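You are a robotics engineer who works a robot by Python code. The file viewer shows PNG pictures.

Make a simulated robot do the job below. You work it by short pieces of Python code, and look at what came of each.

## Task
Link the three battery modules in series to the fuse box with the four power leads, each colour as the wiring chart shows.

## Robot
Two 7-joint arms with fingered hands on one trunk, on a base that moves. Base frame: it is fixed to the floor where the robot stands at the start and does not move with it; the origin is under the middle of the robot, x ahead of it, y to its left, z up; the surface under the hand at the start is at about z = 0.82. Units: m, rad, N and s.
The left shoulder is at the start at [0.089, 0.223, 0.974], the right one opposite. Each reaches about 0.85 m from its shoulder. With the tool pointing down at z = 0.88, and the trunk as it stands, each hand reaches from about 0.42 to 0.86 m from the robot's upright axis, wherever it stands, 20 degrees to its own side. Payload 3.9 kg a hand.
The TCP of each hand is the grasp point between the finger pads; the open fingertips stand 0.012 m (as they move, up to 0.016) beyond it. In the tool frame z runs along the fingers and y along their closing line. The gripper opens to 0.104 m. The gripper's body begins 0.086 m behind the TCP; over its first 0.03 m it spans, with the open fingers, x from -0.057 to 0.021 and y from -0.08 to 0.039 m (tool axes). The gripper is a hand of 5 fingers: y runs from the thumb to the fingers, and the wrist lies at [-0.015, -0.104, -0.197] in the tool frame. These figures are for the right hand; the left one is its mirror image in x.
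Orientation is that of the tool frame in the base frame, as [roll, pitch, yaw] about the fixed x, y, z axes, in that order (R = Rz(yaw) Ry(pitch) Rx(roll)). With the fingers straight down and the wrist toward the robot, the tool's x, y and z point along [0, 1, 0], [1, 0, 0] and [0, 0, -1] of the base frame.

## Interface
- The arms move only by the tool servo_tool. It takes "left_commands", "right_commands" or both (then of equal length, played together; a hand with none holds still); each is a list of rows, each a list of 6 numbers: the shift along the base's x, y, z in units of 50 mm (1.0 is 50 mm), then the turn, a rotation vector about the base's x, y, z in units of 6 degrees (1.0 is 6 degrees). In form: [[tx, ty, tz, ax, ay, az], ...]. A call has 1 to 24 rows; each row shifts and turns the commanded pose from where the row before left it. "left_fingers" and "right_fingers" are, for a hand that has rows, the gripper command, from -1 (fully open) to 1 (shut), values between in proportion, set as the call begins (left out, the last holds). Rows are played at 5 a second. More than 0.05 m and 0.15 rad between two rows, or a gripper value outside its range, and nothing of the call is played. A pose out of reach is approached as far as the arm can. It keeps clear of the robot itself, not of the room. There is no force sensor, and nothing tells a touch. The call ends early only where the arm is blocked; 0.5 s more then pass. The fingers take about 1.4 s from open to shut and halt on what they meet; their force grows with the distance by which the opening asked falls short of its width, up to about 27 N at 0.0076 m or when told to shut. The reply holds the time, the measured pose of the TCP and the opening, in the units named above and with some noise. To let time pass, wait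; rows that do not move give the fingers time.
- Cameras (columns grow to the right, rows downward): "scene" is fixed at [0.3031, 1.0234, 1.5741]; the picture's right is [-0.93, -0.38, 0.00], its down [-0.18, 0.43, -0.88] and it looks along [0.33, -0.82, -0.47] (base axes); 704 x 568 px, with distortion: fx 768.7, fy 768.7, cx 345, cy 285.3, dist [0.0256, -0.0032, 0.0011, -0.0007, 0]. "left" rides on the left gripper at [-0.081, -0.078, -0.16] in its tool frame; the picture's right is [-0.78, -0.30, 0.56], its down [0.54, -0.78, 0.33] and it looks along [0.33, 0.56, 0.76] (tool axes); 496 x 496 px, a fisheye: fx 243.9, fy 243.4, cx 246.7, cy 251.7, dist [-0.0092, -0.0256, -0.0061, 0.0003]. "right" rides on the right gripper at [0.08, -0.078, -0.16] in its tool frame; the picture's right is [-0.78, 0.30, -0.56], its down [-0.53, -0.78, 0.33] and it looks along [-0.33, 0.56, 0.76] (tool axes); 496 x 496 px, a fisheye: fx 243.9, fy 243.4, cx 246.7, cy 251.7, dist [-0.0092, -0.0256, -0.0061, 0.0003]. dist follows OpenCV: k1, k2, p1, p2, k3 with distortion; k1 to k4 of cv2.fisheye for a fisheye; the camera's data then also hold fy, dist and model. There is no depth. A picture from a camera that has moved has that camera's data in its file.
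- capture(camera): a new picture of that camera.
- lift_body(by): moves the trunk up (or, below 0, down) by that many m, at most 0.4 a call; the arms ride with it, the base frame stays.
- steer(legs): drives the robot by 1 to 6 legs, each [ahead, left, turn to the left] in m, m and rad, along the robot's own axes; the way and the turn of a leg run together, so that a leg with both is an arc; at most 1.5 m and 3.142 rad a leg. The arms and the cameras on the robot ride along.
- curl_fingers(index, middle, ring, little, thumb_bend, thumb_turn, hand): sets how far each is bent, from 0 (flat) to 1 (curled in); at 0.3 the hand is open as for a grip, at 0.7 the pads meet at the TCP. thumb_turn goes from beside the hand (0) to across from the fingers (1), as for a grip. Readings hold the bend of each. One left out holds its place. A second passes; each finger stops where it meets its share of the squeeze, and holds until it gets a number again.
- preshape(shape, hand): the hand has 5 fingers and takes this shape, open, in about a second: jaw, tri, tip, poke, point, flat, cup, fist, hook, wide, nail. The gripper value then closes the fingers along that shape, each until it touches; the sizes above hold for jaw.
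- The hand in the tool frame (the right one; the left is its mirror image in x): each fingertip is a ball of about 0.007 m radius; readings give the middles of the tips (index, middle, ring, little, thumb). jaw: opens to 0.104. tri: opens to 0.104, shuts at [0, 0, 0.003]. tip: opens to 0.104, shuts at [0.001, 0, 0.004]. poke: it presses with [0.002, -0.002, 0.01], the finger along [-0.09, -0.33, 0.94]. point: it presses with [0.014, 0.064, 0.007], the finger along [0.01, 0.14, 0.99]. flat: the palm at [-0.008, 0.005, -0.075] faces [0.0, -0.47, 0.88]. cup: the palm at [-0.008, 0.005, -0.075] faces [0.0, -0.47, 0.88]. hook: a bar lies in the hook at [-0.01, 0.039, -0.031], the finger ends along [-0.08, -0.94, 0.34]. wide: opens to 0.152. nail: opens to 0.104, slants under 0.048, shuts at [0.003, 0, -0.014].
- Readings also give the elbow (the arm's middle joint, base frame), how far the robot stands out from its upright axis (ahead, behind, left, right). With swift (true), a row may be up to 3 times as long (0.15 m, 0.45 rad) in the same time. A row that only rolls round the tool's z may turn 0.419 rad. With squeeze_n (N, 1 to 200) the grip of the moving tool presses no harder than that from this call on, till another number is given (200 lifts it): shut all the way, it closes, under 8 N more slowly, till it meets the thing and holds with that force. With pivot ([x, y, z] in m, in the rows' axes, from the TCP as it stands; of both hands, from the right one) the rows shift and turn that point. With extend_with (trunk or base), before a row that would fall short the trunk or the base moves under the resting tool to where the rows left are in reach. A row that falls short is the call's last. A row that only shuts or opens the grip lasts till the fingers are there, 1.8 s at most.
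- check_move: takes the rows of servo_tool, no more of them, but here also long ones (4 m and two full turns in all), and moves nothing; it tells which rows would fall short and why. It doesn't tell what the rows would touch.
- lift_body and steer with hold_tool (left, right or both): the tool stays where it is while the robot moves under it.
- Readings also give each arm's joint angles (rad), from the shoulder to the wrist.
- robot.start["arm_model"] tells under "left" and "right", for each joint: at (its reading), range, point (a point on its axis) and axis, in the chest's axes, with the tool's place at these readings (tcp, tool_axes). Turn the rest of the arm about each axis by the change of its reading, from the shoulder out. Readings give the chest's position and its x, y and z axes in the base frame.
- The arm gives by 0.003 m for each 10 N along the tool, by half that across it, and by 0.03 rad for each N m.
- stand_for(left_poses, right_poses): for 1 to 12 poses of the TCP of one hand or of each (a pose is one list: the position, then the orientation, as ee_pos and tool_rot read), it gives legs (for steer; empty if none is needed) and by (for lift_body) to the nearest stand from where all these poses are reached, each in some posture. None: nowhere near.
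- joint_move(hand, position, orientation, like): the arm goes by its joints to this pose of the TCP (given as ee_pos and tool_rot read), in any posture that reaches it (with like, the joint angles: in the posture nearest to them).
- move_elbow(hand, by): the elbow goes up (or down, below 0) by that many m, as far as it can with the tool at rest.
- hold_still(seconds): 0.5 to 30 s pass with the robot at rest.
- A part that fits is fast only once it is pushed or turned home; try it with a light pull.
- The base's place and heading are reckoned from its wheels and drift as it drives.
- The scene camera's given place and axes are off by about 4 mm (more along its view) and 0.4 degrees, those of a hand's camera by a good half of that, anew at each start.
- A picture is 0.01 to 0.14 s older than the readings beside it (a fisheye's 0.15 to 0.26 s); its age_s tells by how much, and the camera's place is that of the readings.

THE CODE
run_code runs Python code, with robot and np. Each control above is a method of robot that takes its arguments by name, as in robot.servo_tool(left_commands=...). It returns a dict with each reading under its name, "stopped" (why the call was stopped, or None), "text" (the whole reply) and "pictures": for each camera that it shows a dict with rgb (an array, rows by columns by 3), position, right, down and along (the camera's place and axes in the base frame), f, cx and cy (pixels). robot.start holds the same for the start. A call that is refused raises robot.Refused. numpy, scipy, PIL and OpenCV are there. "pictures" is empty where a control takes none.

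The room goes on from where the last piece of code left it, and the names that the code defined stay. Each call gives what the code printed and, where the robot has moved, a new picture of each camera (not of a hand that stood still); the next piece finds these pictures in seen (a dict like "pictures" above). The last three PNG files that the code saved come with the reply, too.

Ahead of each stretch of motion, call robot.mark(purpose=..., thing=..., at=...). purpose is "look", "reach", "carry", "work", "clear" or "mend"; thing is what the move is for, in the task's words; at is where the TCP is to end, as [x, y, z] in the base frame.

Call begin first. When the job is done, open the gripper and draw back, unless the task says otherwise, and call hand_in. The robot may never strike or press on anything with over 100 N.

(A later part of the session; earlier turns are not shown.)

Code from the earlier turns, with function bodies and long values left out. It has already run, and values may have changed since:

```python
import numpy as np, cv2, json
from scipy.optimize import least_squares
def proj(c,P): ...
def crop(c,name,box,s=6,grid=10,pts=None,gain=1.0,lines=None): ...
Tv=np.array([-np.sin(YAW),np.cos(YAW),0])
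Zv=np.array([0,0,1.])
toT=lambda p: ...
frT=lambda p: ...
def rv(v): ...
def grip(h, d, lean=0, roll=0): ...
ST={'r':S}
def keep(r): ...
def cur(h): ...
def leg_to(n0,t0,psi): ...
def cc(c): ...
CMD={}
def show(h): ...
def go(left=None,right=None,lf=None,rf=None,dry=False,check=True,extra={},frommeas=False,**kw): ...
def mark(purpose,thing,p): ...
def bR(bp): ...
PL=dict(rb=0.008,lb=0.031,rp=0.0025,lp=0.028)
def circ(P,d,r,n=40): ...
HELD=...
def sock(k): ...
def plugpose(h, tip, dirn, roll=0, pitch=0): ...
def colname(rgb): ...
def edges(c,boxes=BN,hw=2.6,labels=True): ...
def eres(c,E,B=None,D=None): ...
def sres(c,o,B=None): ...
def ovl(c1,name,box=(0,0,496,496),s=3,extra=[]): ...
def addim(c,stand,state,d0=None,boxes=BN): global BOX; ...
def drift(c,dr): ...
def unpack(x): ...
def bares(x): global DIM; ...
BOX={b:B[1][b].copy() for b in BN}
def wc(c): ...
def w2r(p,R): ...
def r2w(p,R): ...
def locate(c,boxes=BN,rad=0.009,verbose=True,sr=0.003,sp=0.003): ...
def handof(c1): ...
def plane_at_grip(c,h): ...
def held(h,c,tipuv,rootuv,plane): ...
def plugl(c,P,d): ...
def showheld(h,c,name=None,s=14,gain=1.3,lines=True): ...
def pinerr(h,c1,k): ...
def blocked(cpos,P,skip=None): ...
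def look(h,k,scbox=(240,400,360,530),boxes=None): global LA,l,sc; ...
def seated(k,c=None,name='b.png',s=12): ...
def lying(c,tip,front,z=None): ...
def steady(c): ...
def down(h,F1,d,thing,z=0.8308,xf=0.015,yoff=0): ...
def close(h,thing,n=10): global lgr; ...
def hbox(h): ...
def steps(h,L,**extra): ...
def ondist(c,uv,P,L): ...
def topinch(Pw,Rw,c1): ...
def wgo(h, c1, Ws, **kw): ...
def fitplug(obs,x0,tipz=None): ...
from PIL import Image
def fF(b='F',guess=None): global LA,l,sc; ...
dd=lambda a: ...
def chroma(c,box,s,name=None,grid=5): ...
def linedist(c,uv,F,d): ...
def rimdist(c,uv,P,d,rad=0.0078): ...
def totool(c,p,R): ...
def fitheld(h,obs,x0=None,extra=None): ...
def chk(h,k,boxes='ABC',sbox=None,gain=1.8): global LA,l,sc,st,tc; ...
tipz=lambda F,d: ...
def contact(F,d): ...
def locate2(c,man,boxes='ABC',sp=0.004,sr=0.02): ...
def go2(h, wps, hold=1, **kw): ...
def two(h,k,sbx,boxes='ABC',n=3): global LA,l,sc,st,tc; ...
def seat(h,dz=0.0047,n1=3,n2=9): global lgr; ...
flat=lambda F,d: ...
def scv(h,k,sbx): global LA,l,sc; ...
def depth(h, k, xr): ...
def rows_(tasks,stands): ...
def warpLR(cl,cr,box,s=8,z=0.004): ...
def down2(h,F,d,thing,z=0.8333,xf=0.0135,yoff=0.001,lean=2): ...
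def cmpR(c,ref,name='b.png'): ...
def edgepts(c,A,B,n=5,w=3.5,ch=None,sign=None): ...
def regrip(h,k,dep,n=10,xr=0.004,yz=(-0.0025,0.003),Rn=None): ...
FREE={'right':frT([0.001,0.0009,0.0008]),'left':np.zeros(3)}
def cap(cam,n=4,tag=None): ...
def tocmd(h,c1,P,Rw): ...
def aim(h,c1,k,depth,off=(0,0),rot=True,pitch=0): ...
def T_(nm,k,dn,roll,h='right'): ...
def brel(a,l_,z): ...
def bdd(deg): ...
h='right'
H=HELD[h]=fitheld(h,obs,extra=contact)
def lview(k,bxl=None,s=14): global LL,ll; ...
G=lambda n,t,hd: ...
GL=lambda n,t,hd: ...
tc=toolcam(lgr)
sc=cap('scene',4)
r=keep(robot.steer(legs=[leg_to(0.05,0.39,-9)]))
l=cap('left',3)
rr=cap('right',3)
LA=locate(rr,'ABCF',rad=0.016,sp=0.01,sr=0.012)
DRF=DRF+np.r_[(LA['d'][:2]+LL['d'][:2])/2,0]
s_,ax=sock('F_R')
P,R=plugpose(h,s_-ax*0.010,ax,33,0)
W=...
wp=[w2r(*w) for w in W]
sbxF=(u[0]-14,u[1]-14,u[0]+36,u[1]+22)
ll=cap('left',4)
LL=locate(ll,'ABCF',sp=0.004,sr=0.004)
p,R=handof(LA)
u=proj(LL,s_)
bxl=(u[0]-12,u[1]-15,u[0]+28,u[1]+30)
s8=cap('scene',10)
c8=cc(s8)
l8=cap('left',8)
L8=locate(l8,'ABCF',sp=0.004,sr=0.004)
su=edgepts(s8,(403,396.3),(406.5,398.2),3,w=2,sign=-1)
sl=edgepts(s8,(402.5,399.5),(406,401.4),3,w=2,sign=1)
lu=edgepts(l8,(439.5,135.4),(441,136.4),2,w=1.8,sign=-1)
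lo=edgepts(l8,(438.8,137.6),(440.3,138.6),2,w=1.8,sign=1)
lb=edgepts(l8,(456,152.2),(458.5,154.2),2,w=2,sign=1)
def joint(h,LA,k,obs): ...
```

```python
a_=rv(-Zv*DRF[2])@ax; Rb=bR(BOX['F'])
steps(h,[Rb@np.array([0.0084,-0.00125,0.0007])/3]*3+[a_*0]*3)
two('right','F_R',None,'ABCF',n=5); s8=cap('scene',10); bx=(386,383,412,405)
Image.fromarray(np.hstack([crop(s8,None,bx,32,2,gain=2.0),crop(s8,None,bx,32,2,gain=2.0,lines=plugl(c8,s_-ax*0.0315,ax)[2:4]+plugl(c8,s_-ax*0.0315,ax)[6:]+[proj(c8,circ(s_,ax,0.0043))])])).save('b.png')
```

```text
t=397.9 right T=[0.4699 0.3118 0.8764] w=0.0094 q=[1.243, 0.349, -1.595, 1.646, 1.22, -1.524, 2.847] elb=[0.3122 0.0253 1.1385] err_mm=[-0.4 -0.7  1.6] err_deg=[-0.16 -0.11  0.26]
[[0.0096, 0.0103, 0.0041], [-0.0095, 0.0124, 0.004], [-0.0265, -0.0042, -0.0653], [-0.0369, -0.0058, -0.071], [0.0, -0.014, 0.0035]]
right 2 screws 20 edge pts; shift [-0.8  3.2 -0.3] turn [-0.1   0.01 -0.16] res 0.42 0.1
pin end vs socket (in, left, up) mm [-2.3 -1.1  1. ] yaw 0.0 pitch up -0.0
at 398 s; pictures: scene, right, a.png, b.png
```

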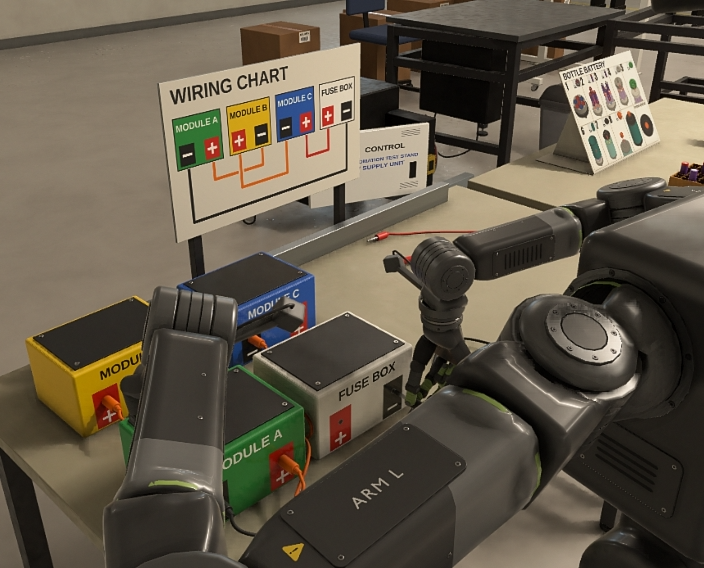

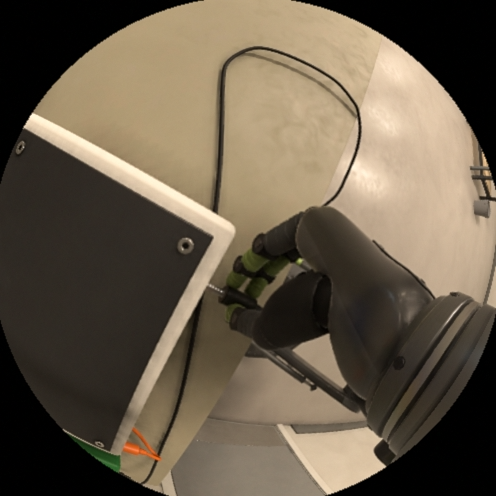

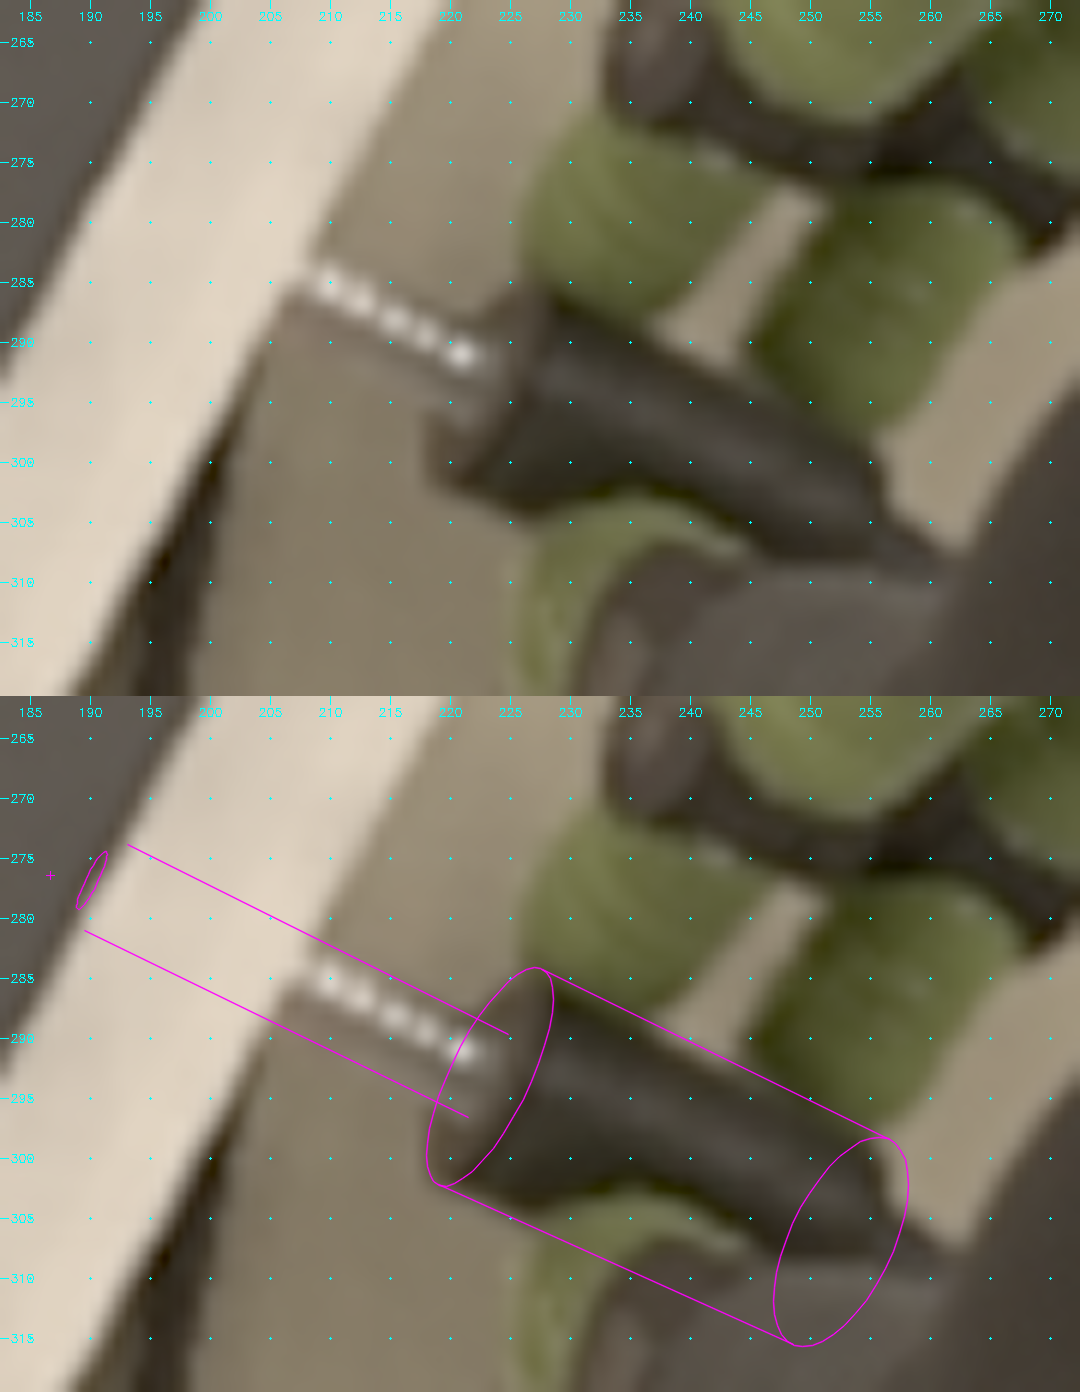

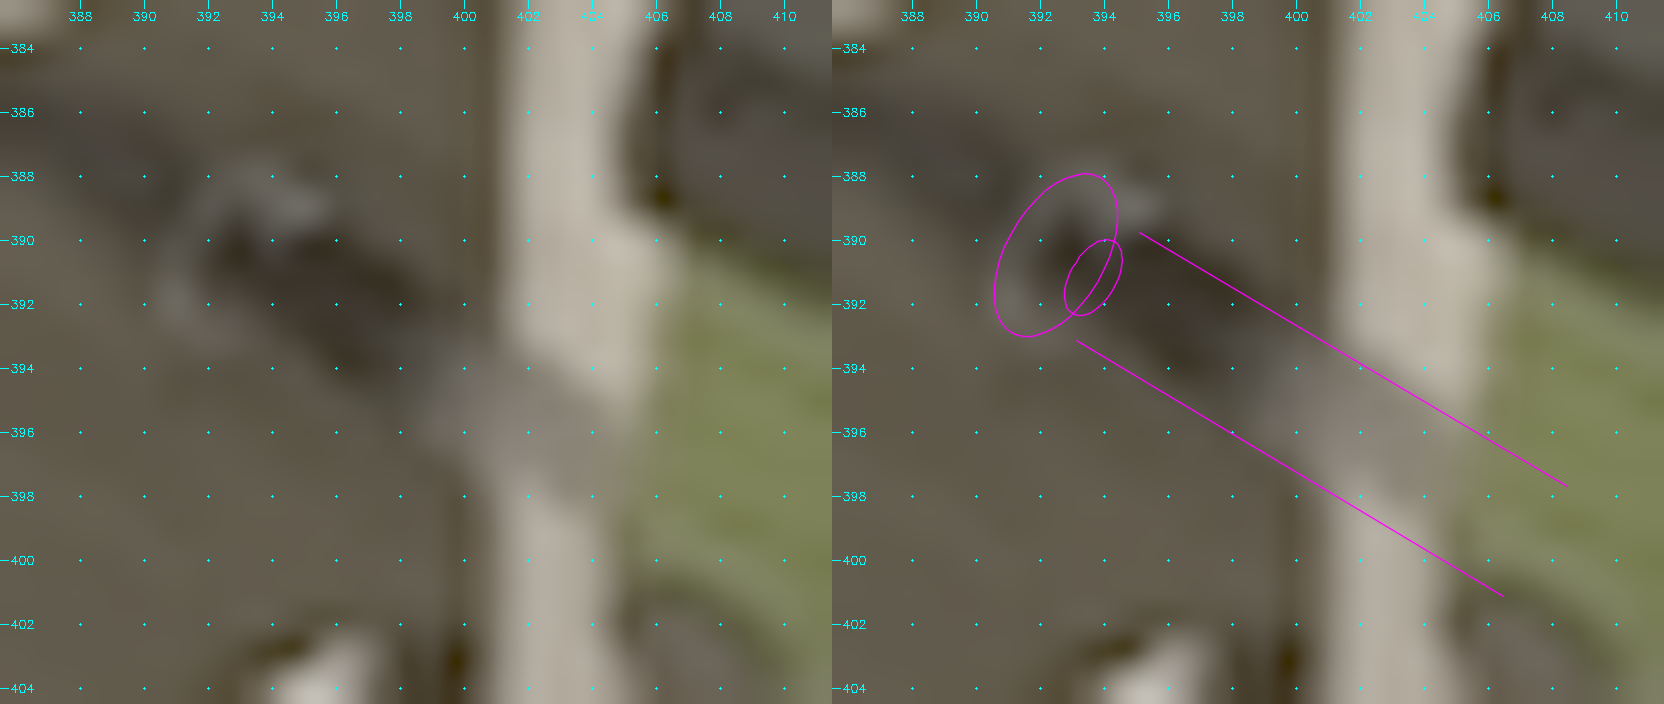

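```python
mark('work','black lead plug into Fuse-',CMD[h][0]+a_*0.032); FREE[h]=CMD[h][0]-cur(h)[0]
steps(h,[Rb@np.array([0.0008,0.0006,-0.0002])]+[a_*0.0017]*4+[a_*0]*3)
two('right','F_R',None,'ABCF',n=4); s8=cap('scene',8)
Image.fromarray(np.hstack([crop(s8,None,bx,32,2,gain=2.0),crop(s8,None,bx,32,2,gain=2.0,lines=plugl(c8,s_-ax*0.024,ax)[2:5]+[proj(c8,circ(s_,ax,0.0043))])])).save('b.png')
```

```text
t=399.6 right T=[0.4789 0.3114 0.8751] w=0.0094 q=[1.244, 0.337, -1.59, 1.613, 1.223, -1.522, 2.826] elb=[0.3176 0.0277 1.1377] err_mm=[ 1.1 -1.5  0.5] err_deg=[-0.16 -0.11  0.15]
[[0.0096, 0.0103, 0.0041], [-0.0095, 0.0124, 0.004], [-0.0265, -0.0042, -0.0653], [-0.0369, -0.0058, -0.071], [0.0, -0.014, 0.0035]]
right 3 screws 20 edge pts; shift [-0.6  2.7 -0.7] turn [-0.07  0.   -0.09] res 0.1 0.08
pin end vs socket (in, left, up) mm [ 5.  -0.1  0.9] yaw 0.1 pitch up -0.1
at 400 s; pictures: scene, right, a.png, b.png
```

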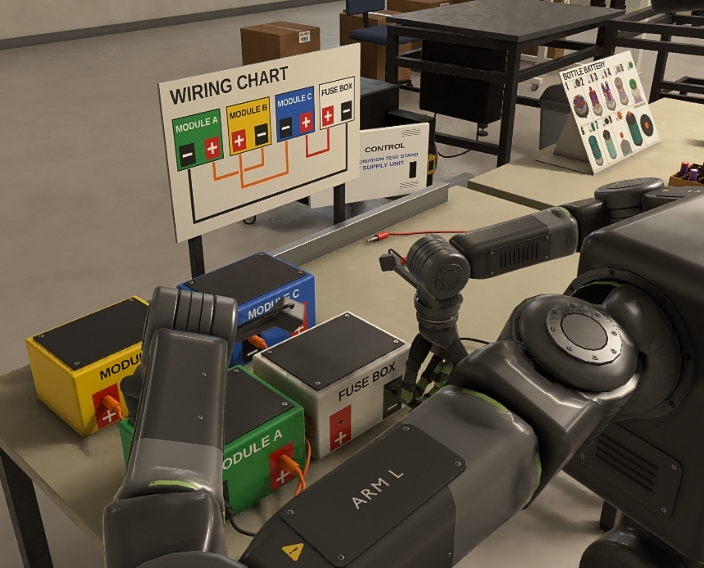

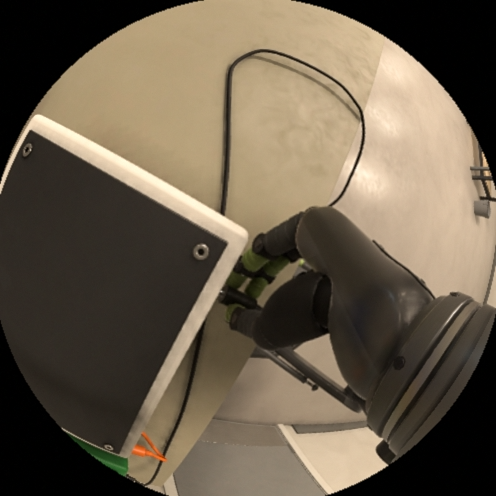

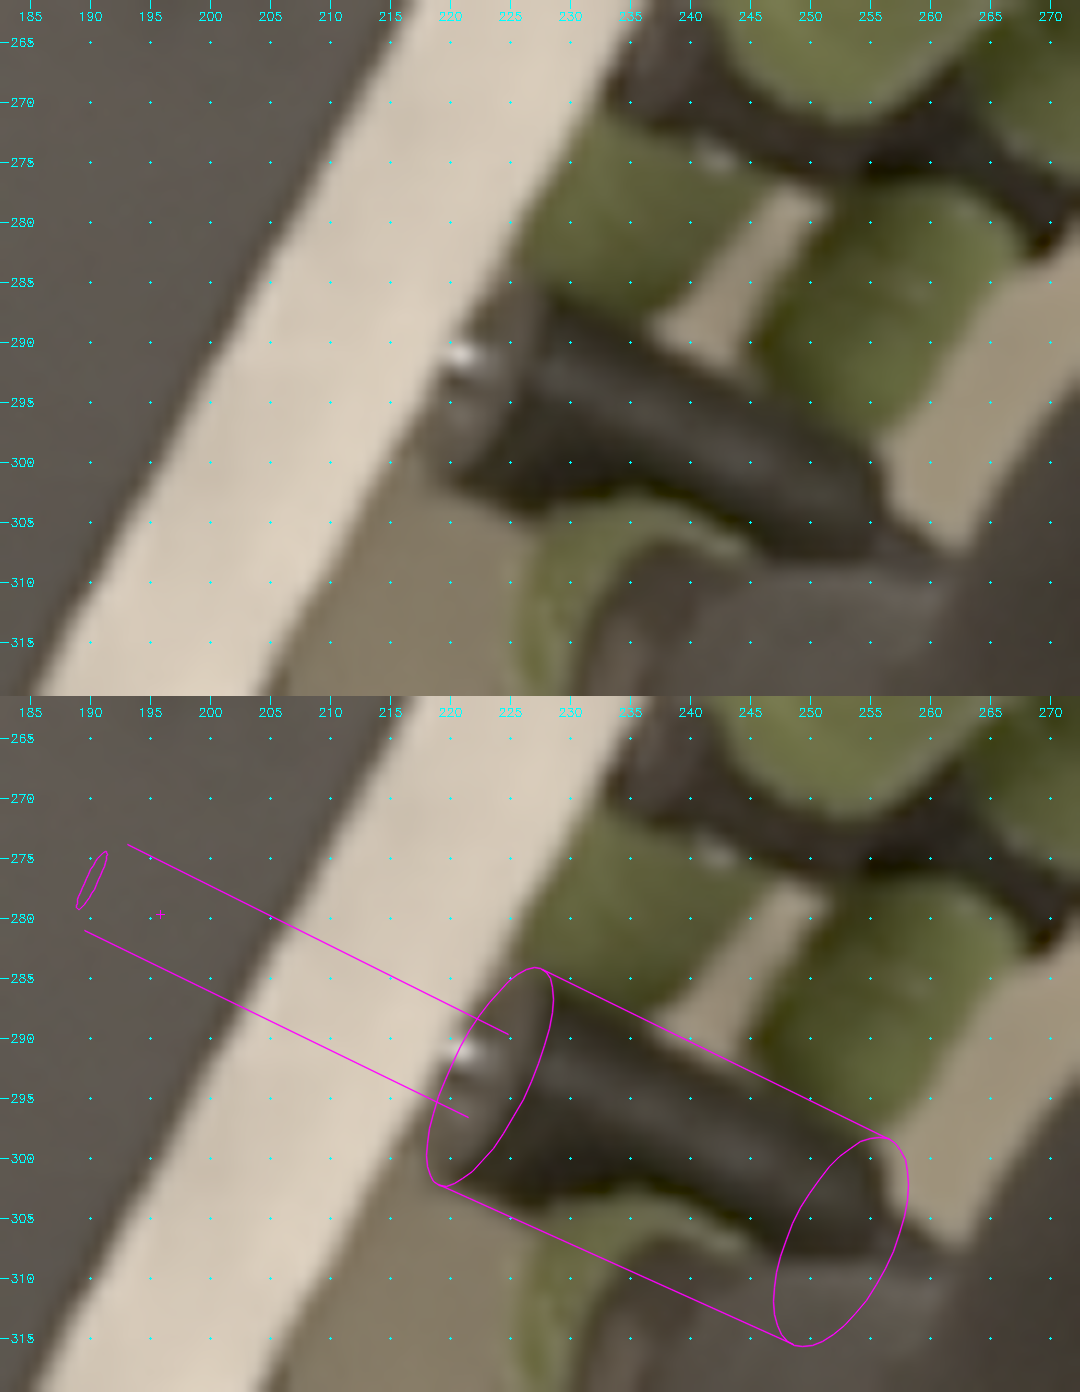

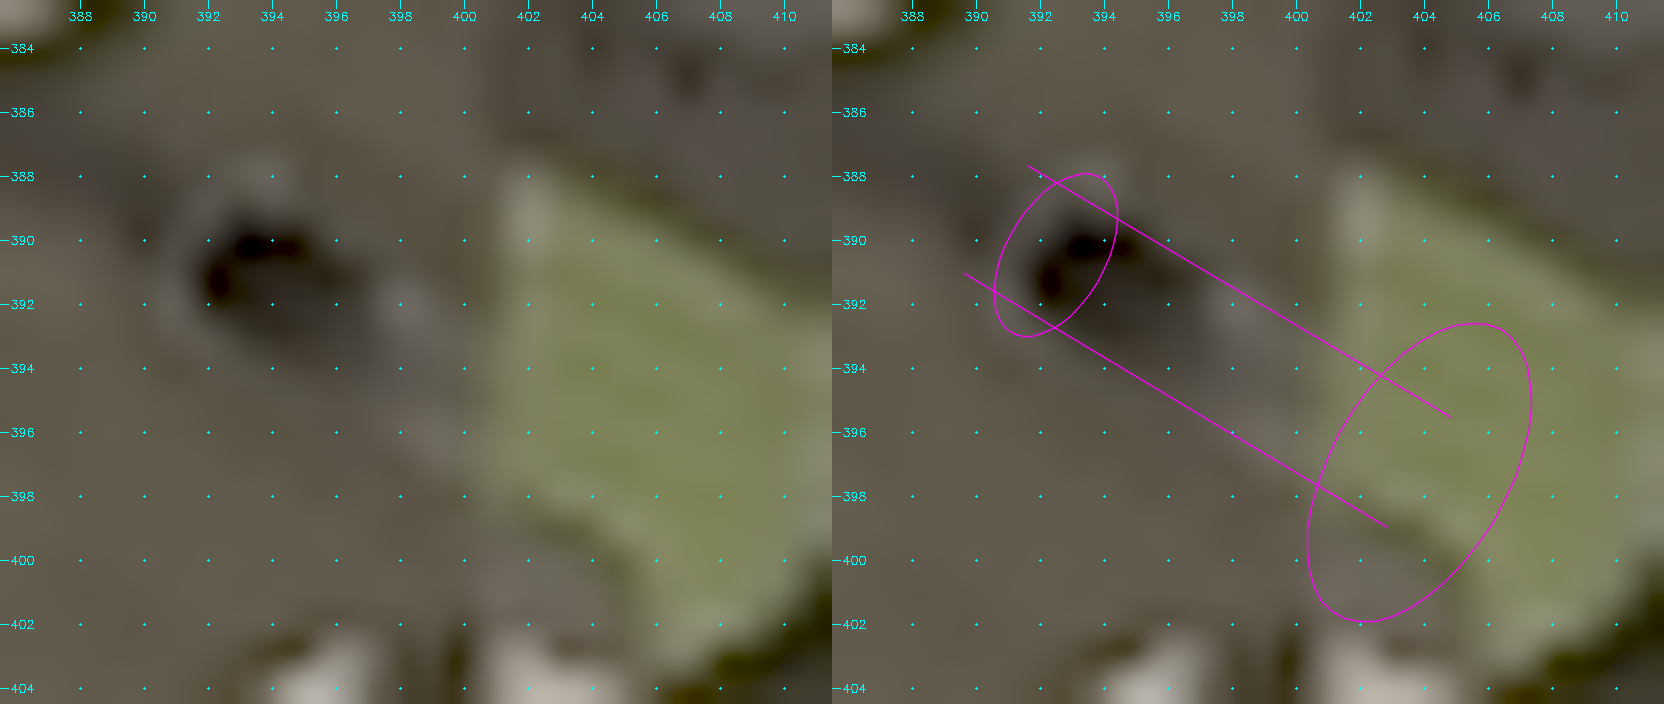

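```python
steps(h,[a_*0.002]*7+[a_*0]*2,squeeze_n=13)
l=cap(h,4); LA=locate(l,'ABCF',sp=0.003,sr=0.004); e,_=pinerr(h,LA,'F_R'); i0=crop(l,None,(215,265,280,320),11,5,gain=1.7,lines=plugl(tc,H['F'],H['d'])); print(ST['r']['right_fingertips'])
if e[0]>0.0145:
    regrip(h,'F_R',e[0]+0.0003,yz=(-0.0028,0.0038))
    l=cap(h,3); LA=locate(l,'ABCF',sp=0.003,sr=0.004); depth(h,'F_R',0.004); print(ST['r']['right_fingertips'])
    Image.fromarray(np.hstack([i0,crop(l,None,(215,265,280,320),11,5,gain=1.7)])).save('a.png')
sc=cap('scene',4); seated('F_R',sc,s=14);
```

```text
t=401.5 right T=[0.4917 0.3113 0.8758] w=0.0083 q=[1.26, 0.316, -1.599, 1.552, 1.244, -1.506, 2.787] elb=[0.3187 0.0359 1.1444] err_mm=[-0.1 -0.9  1.2] err_deg=[-0.01  0.16  0.26]
right 3 screws 21 edge pts; shift [-2.1  3.5 -1.4] turn [-0.09  0.1  -0.1 ] res 0.36 0.13
pin end vs socket (in, left, up) mm [16.8 -0.   1.3] yaw 0.2 pitch up -0.4
[[0.0076, 0.0102, 0.0042], [-0.0089, 0.0118, 0.0032], [-0.0265, -0.0042, -0.0653], [-0.0369, -0.0058, -0.071], [-0.0005, -0.0136, 0.0035]]
lag [-0.2775  0.198   0.4   ] move [-9.4923 -1.0754 -1.7132]
t=404.8 right T=[0.4826 0.3119 0.8734] w=0.0299 q=[1.25, 0.332, -1.602, 1.59, 1.23, -1.506, 2.812] elb=[0.314  0.0313 1.1417] err_mm=[0.3 0.8 0.5] err_deg=[-0.1  -0.12  0.21]
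t=406.9 right T=[0.4833 0.3109 0.8739] w=0.0087 q=[1.251, 0.333, -1.6, 1.592, 1.232, -1.508, 2.812] elb=[0.314  0.0313 1.1417] err_mm=[ 1.  -0.2  1. ] err_deg=[-0.14  0.    0.09]
right 3 screws 19 edge pts; shift [-1.3  3.7 -0.8] turn [-0.05  0.08 -0.11] res 0.47 0.09
TCP [0.4819 0.3138 0.8724] depth mm 19.1
[[0.0096, 0.0071, 0.004], [-0.0095, 0.0091, 0.0034], [-0.0249, -0.0075, -0.0607], [-0.0353, -0.0079, -0.0672], [0.0006, -0.0164, 0.0031]]
at 407 s; pictures: scene, right, a.png, b.png
```

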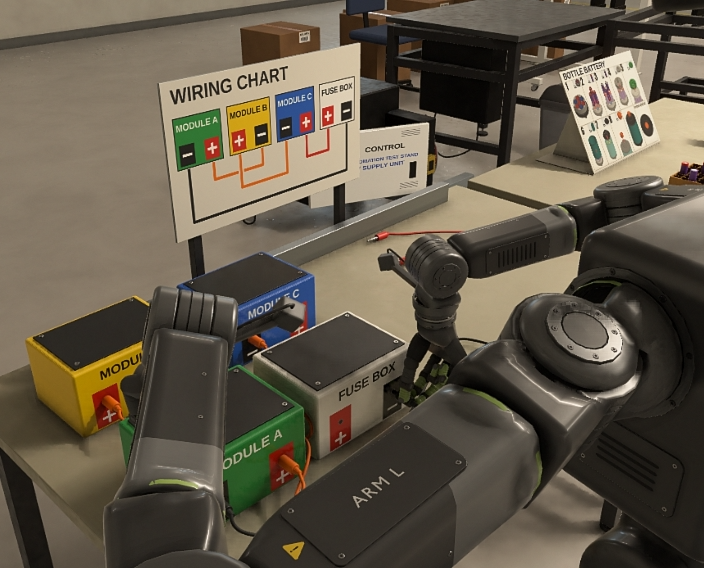

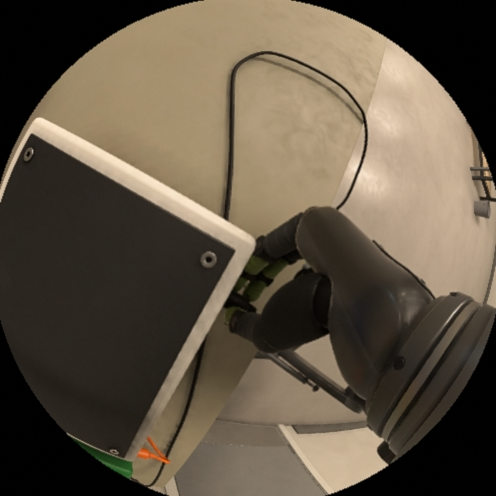

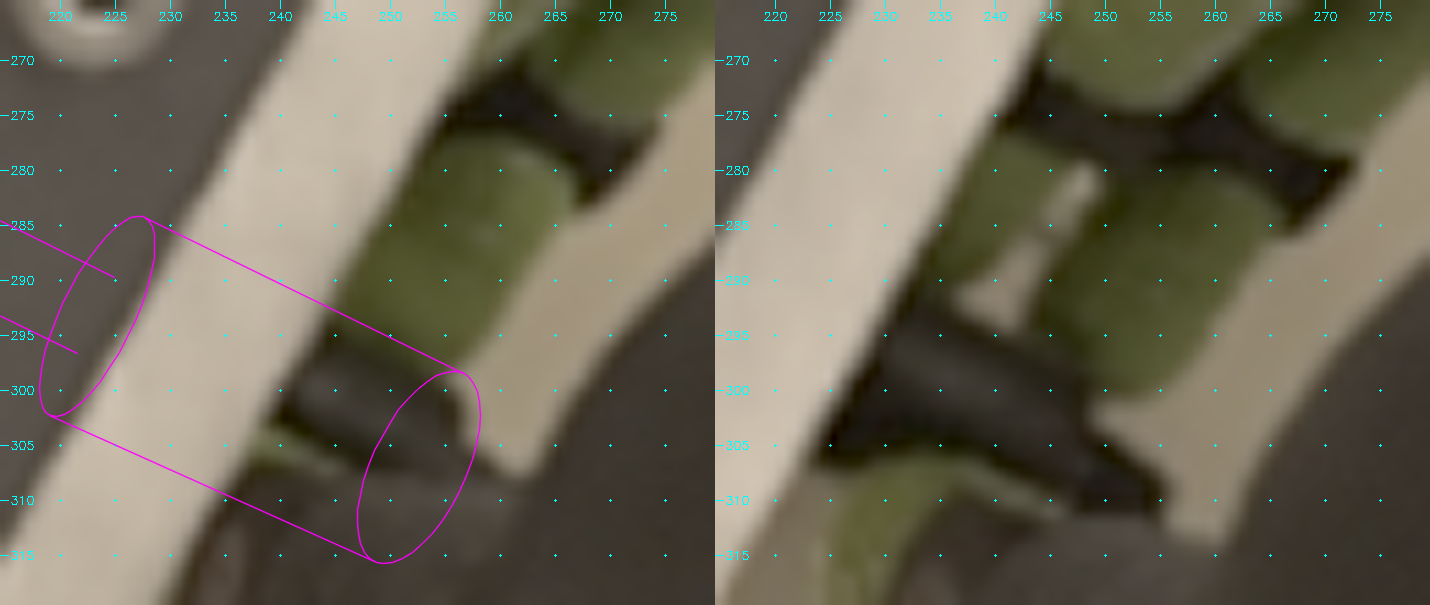

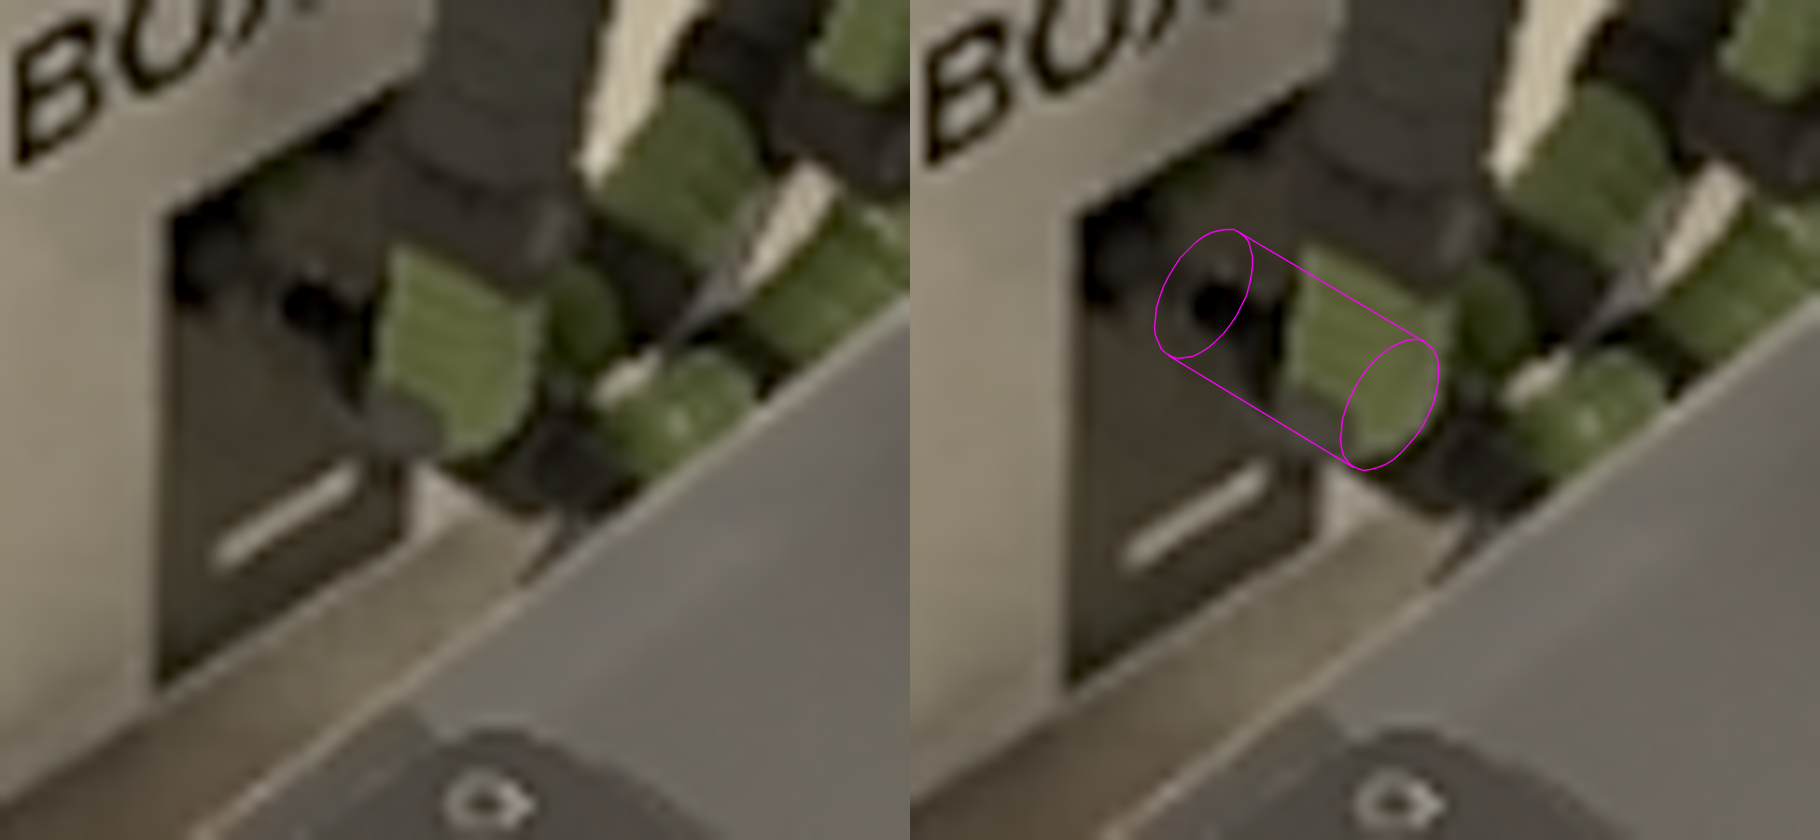

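```python
steps(h,[a_*0.0018]*9+[a_*0]*2,squeeze_n=15)
l=cap(h,3); LA=locate(l,'ABCF',sp=0.003,sr=0.004); depth(h,'F_R',0.0065); print(ST['r']['right_fingertips']); crop(l,'a.png',(215,265,280,320),11,5,gain=1.7)
sc=cap('scene',6); Image.fromarray(np.vstack([seated('F_R',sc,None,s=12)[:660,:1470],lview('F_R',s=18)[:660,:1470]])).save('b.png')
```

```text
t=409.7 right T=[0.4949 0.3085 0.8769] w=0.0099 q=[1.258, 0.314, -1.59, 1.529, 1.244, -1.51, 2.765] elb=[0.318  0.0373 1.1444] err_mm=[-3.7 -2.   4. ] err_deg=[-0.07  0.11  0.26]
right 3 screws 17 edge pts; shift [-1.9  2.5 -1.3] turn [-0.04  0.07 -0.08] res 0.09 0.09
TCP [0.4941 0.3111 0.875 ] depth mm 29.0
[[0.0091, 0.007, 0.0031], [-0.0083, 0.008, 0.0028], [-0.0251, -0.0071, -0.0634], [-0.0359, -0.0069, -0.0678], [-0.0004, -0.0151, 0.0024]]
at 410 s; pictures: scene, right, a.png, b.png
```

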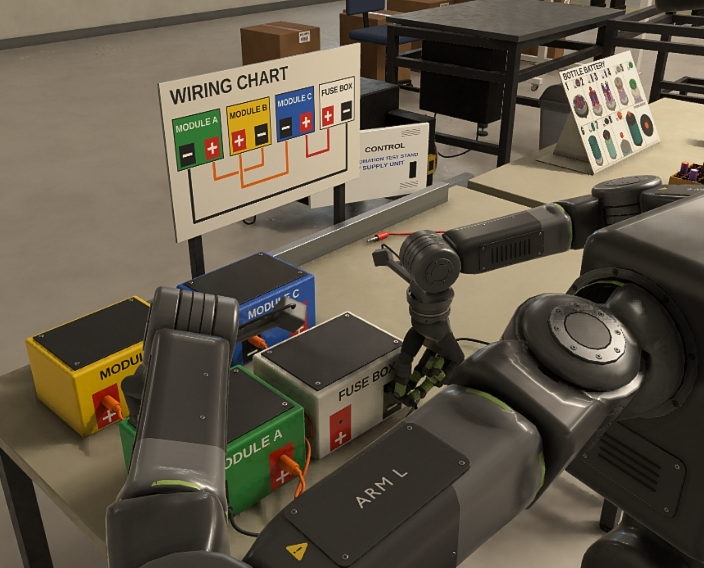

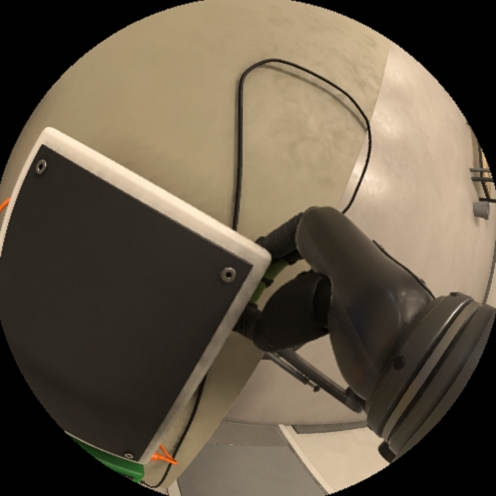

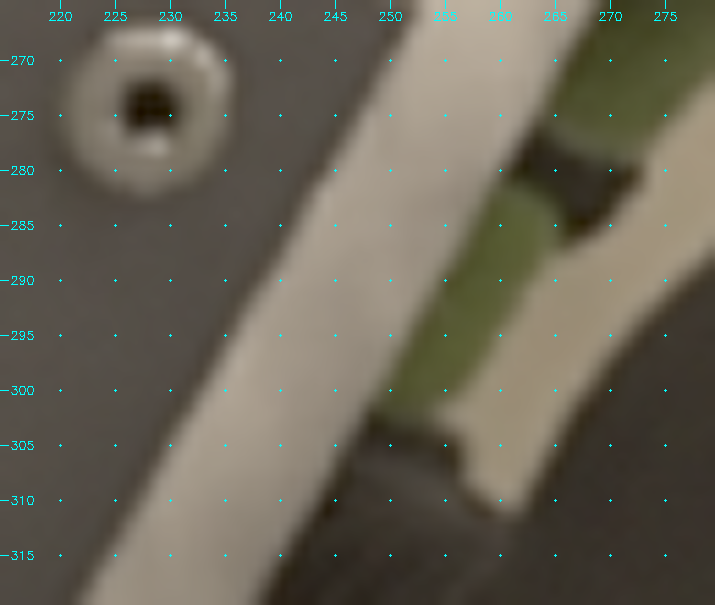

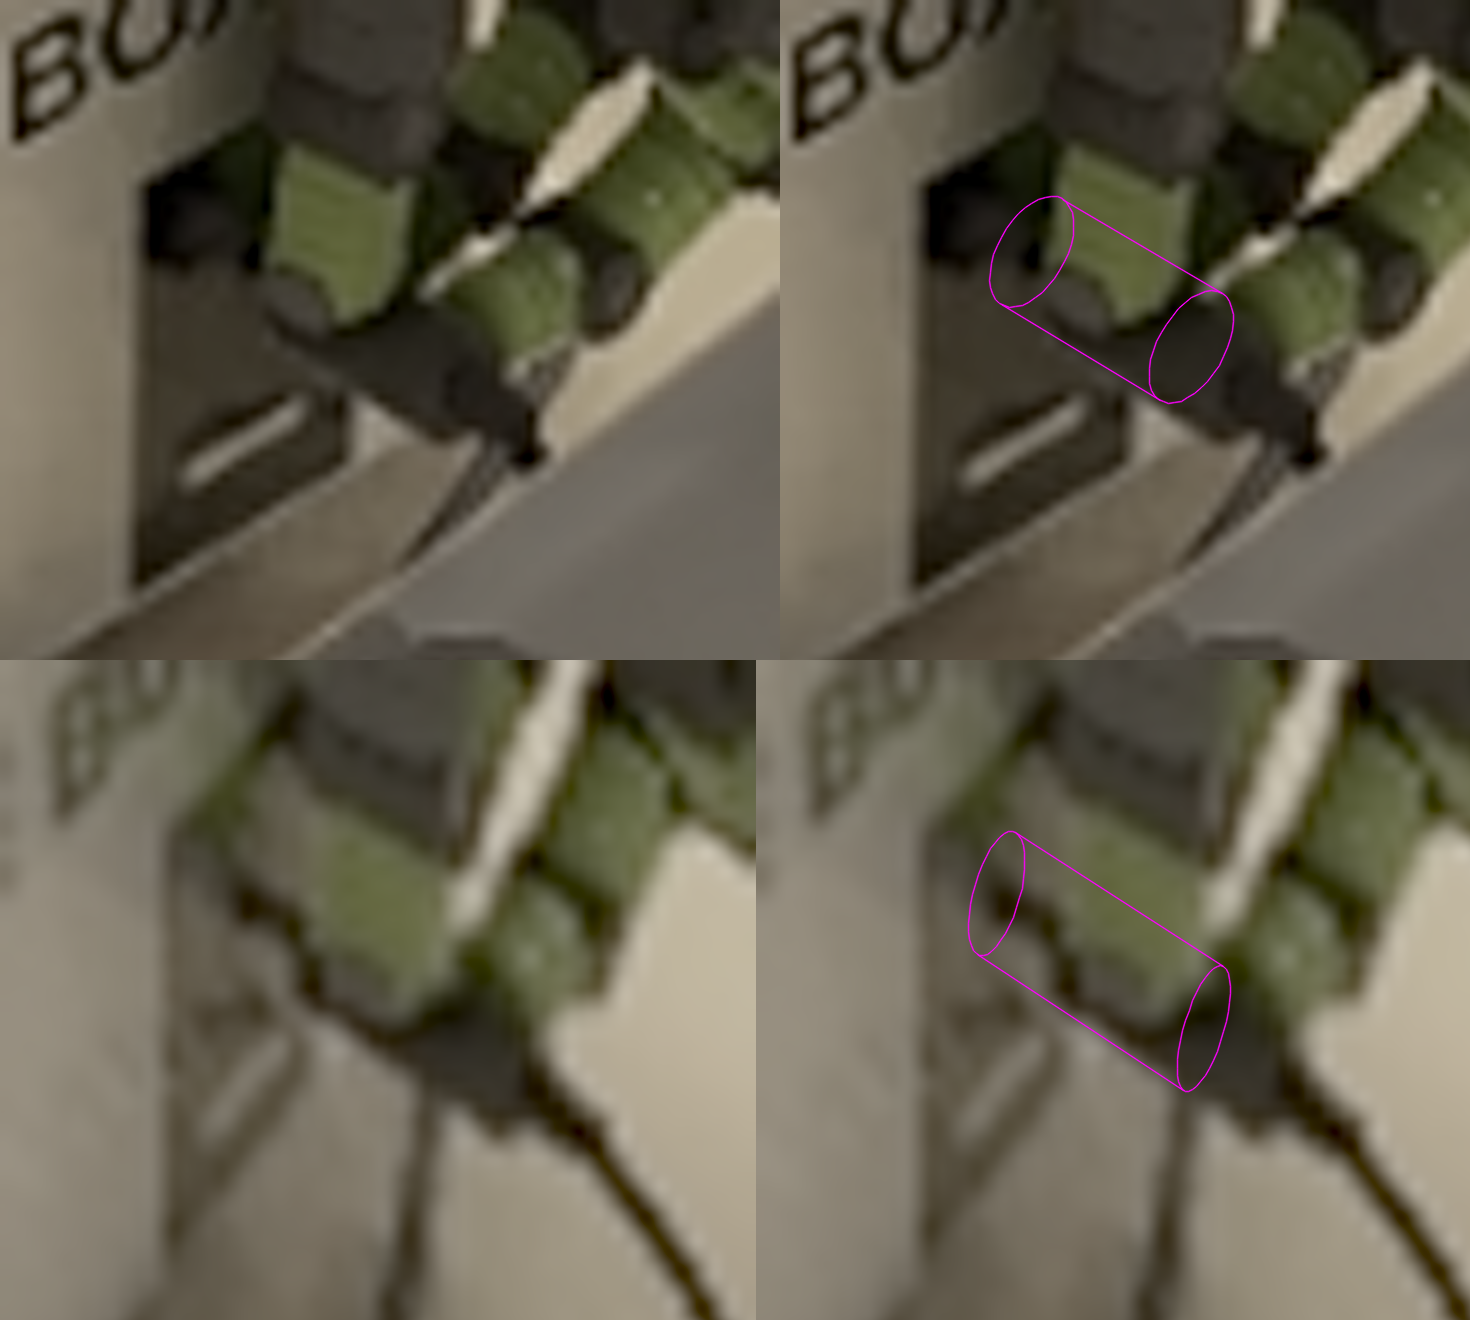

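```python
FREE[h]=frT([-0.0008,0.0002,-0.001]); mark('mend','black lead plug in Fuse-',CMD[h][0]-a_*0.016)
regrip(h,'F_R',0.0185,xr=0.0035,yz=(-0.0018,0.0028))
l=cap(h,3); LA=locate(l,'ABCF',sp=0.003,sr=0.004); depth(h,'F_R',0.0035); print(ST['r']['right_fingertips']); crop(l,'a.png',(215,265,280,320),11,5,gain=1.7)
sc=cap('scene',6); Image.fromarray(np.vstack([seated('F_R',sc,None,s=12)[:660,:1470],lview('F_R',s=18)[:660,:1470]])).save('b.png')
```

```text
lag [ 4.4597  1.7744 -3.044 ] move [-18.0061   2.4996   1.0425]
t=412.4 right T=[0.4801 0.3132 0.8747] w=0.0316 q=[1.246, 0.332, -1.592, 1.6, 1.225, -1.517, 2.82] elb=[0.3134 0.0332 1.1392] err_mm=[-0.4  0.2  0.8] err_deg=[-0.1  -0.12  0.15]
t=414.7 right T=[0.4805 0.3129 0.8751] w=0.0096 q=[1.246, 0.332, -1.592, 1.6, 1.225, -1.518, 2.82] elb=[0.3171 0.0277 1.1384] err_mm=[-0.1 -0.1  1.2] err_deg=[-0.1  -0.12  0.15]
right 3 screws 19 edge pts; shift [-0.   3.2 -1.3] turn [-0.06  0.02 -0.19] res 0.36 0.1
TCP [0.4797 0.316  0.8741] depth mm 17.3
[[0.0085, 0.0108, 0.0048], [-0.009, 0.0078, 0.0036], [-0.0253, -0.0067, -0.0631], [-0.0356, -0.0068, -0.0676], [0.0002, -0.0147, 0.0037]]
at 415 s; pictures: scene, right, a.png, b.png
```

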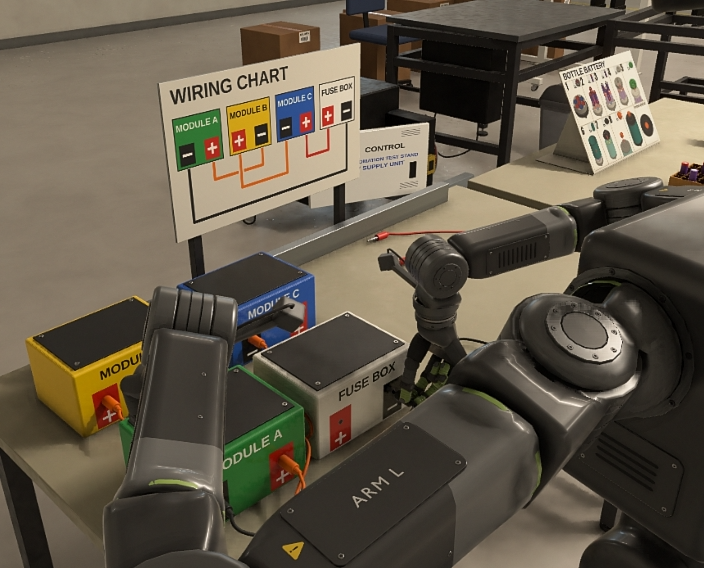

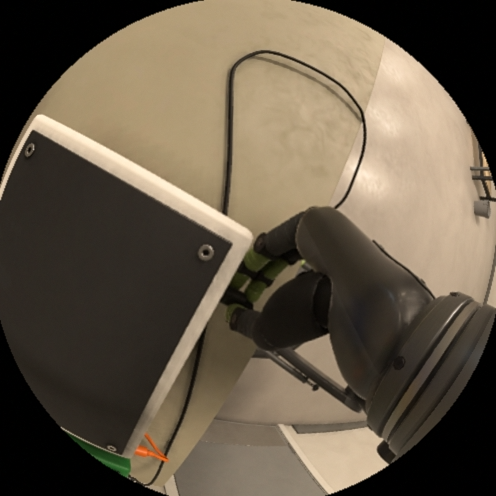

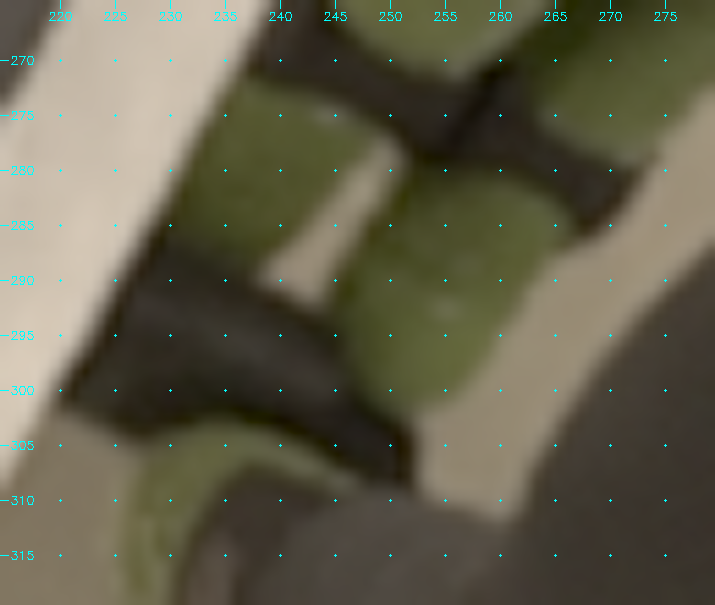

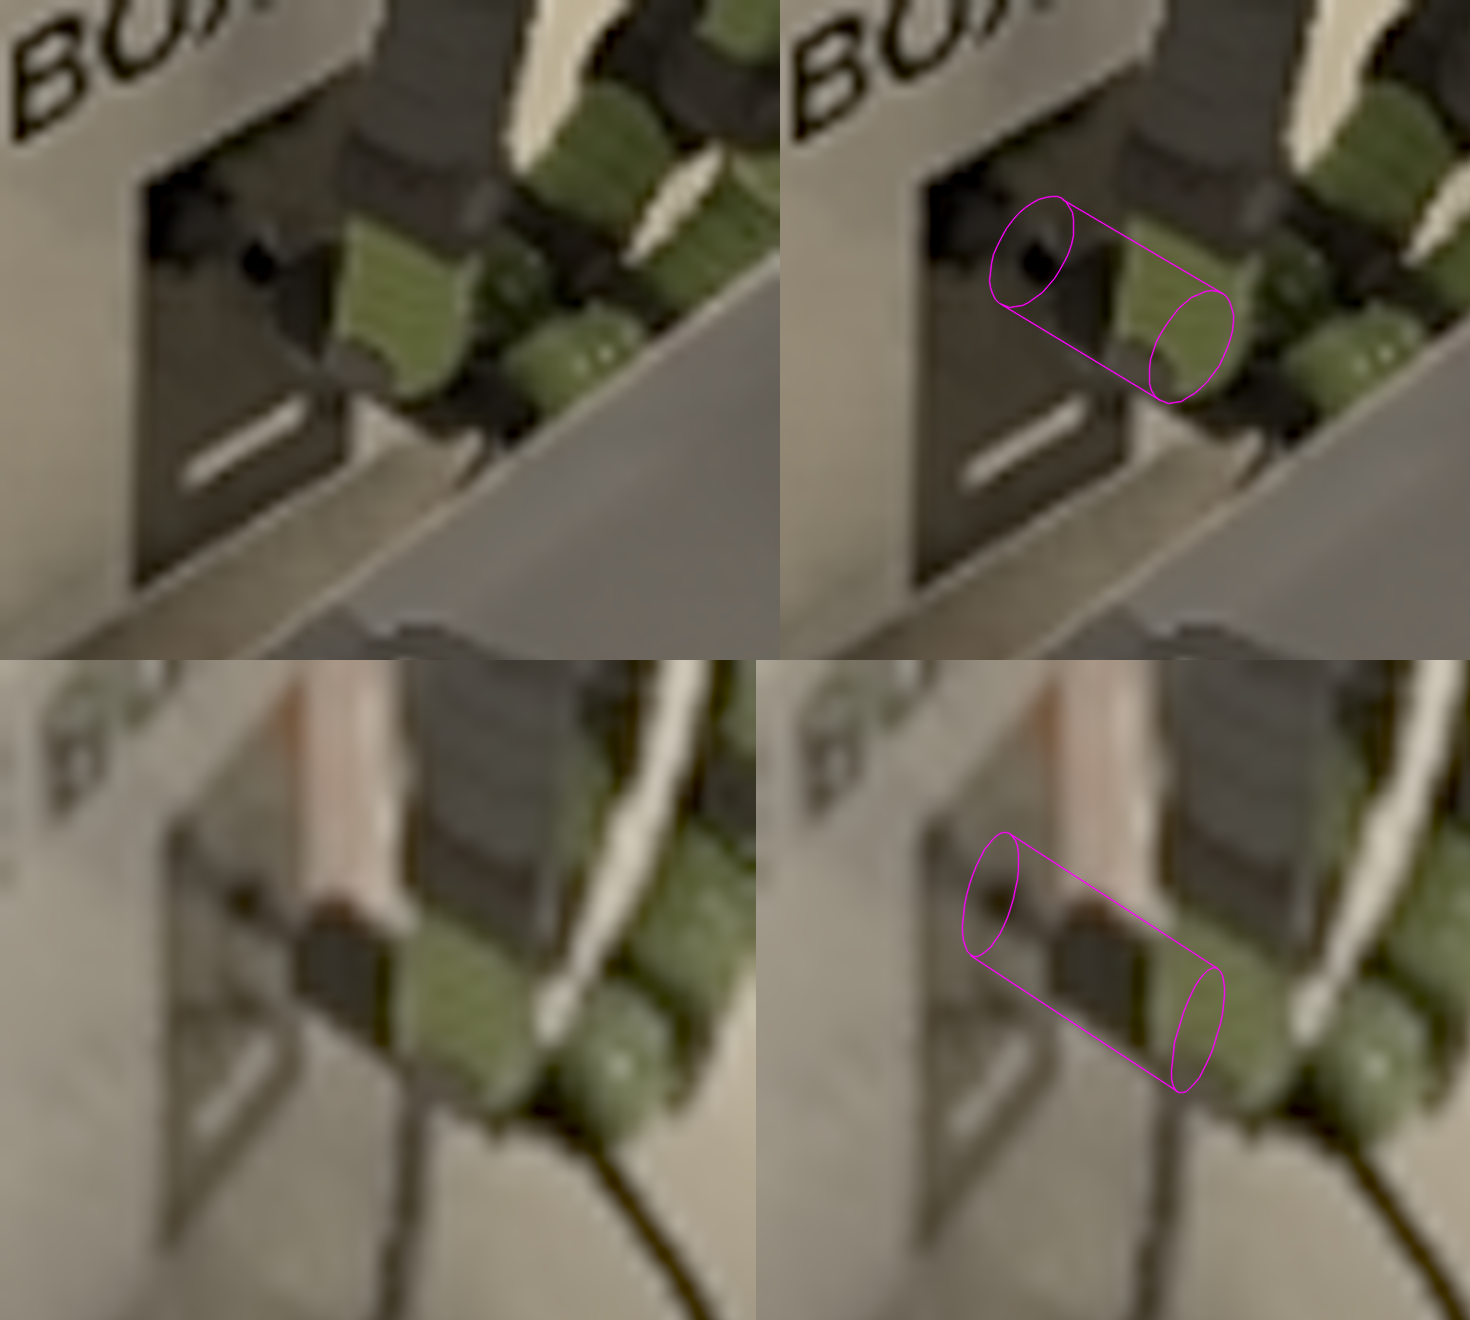

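```python
mark('work','black lead plug into Fuse-',CMD[h][0]+a_*0.012)
steps(h,[a_*0.0017-Zv*0.0001+Tv*0.00005]*10+[a_*0]*2)
l=cap(h,3); LA=locate(l,'ABCF',sp=0.003,sr=0.004); depth(h,'F_R',0.0035); print(ST['r']['right_fingertips']); crop(l,'a.png',(215,265,280,320),11,5,gain=1.7)
sc=cap('scene',6); Image.fromarray(np.vstack([seated('F_R',sc,None,s=12)[:660,:1470],lview('F_R',s=18)[:660,:1470]])).save('b.png')
```

```text
t=417.2 right T=[0.4907 0.3119 0.8745] w=0.0093 q=[1.248, 0.305, -1.583, 1.527, 1.243, -1.522, 2.772] elb=[0.3183 0.0391 1.1379] err_mm=[-6.8 -0.8  1.6] err_deg=[-0.3   0.66  0.04]
right 3 screws 18 edge pts; shift [-0.3  3.5 -0.9] turn [-0.05  0.04 -0.16] res 0.42 0.07
TCP [0.4894 0.3153 0.8732] depth mm 27.2
[[0.0085, 0.0108, 0.0048], [-0.008, 0.009, 0.0039], [-0.0251, -0.0048, -0.0657], [-0.0378, -0.0049, -0.0709], [-0.002, -0.0137, 0.0015]]
at 417 s; pictures: scene, right, a.png, b.png
```

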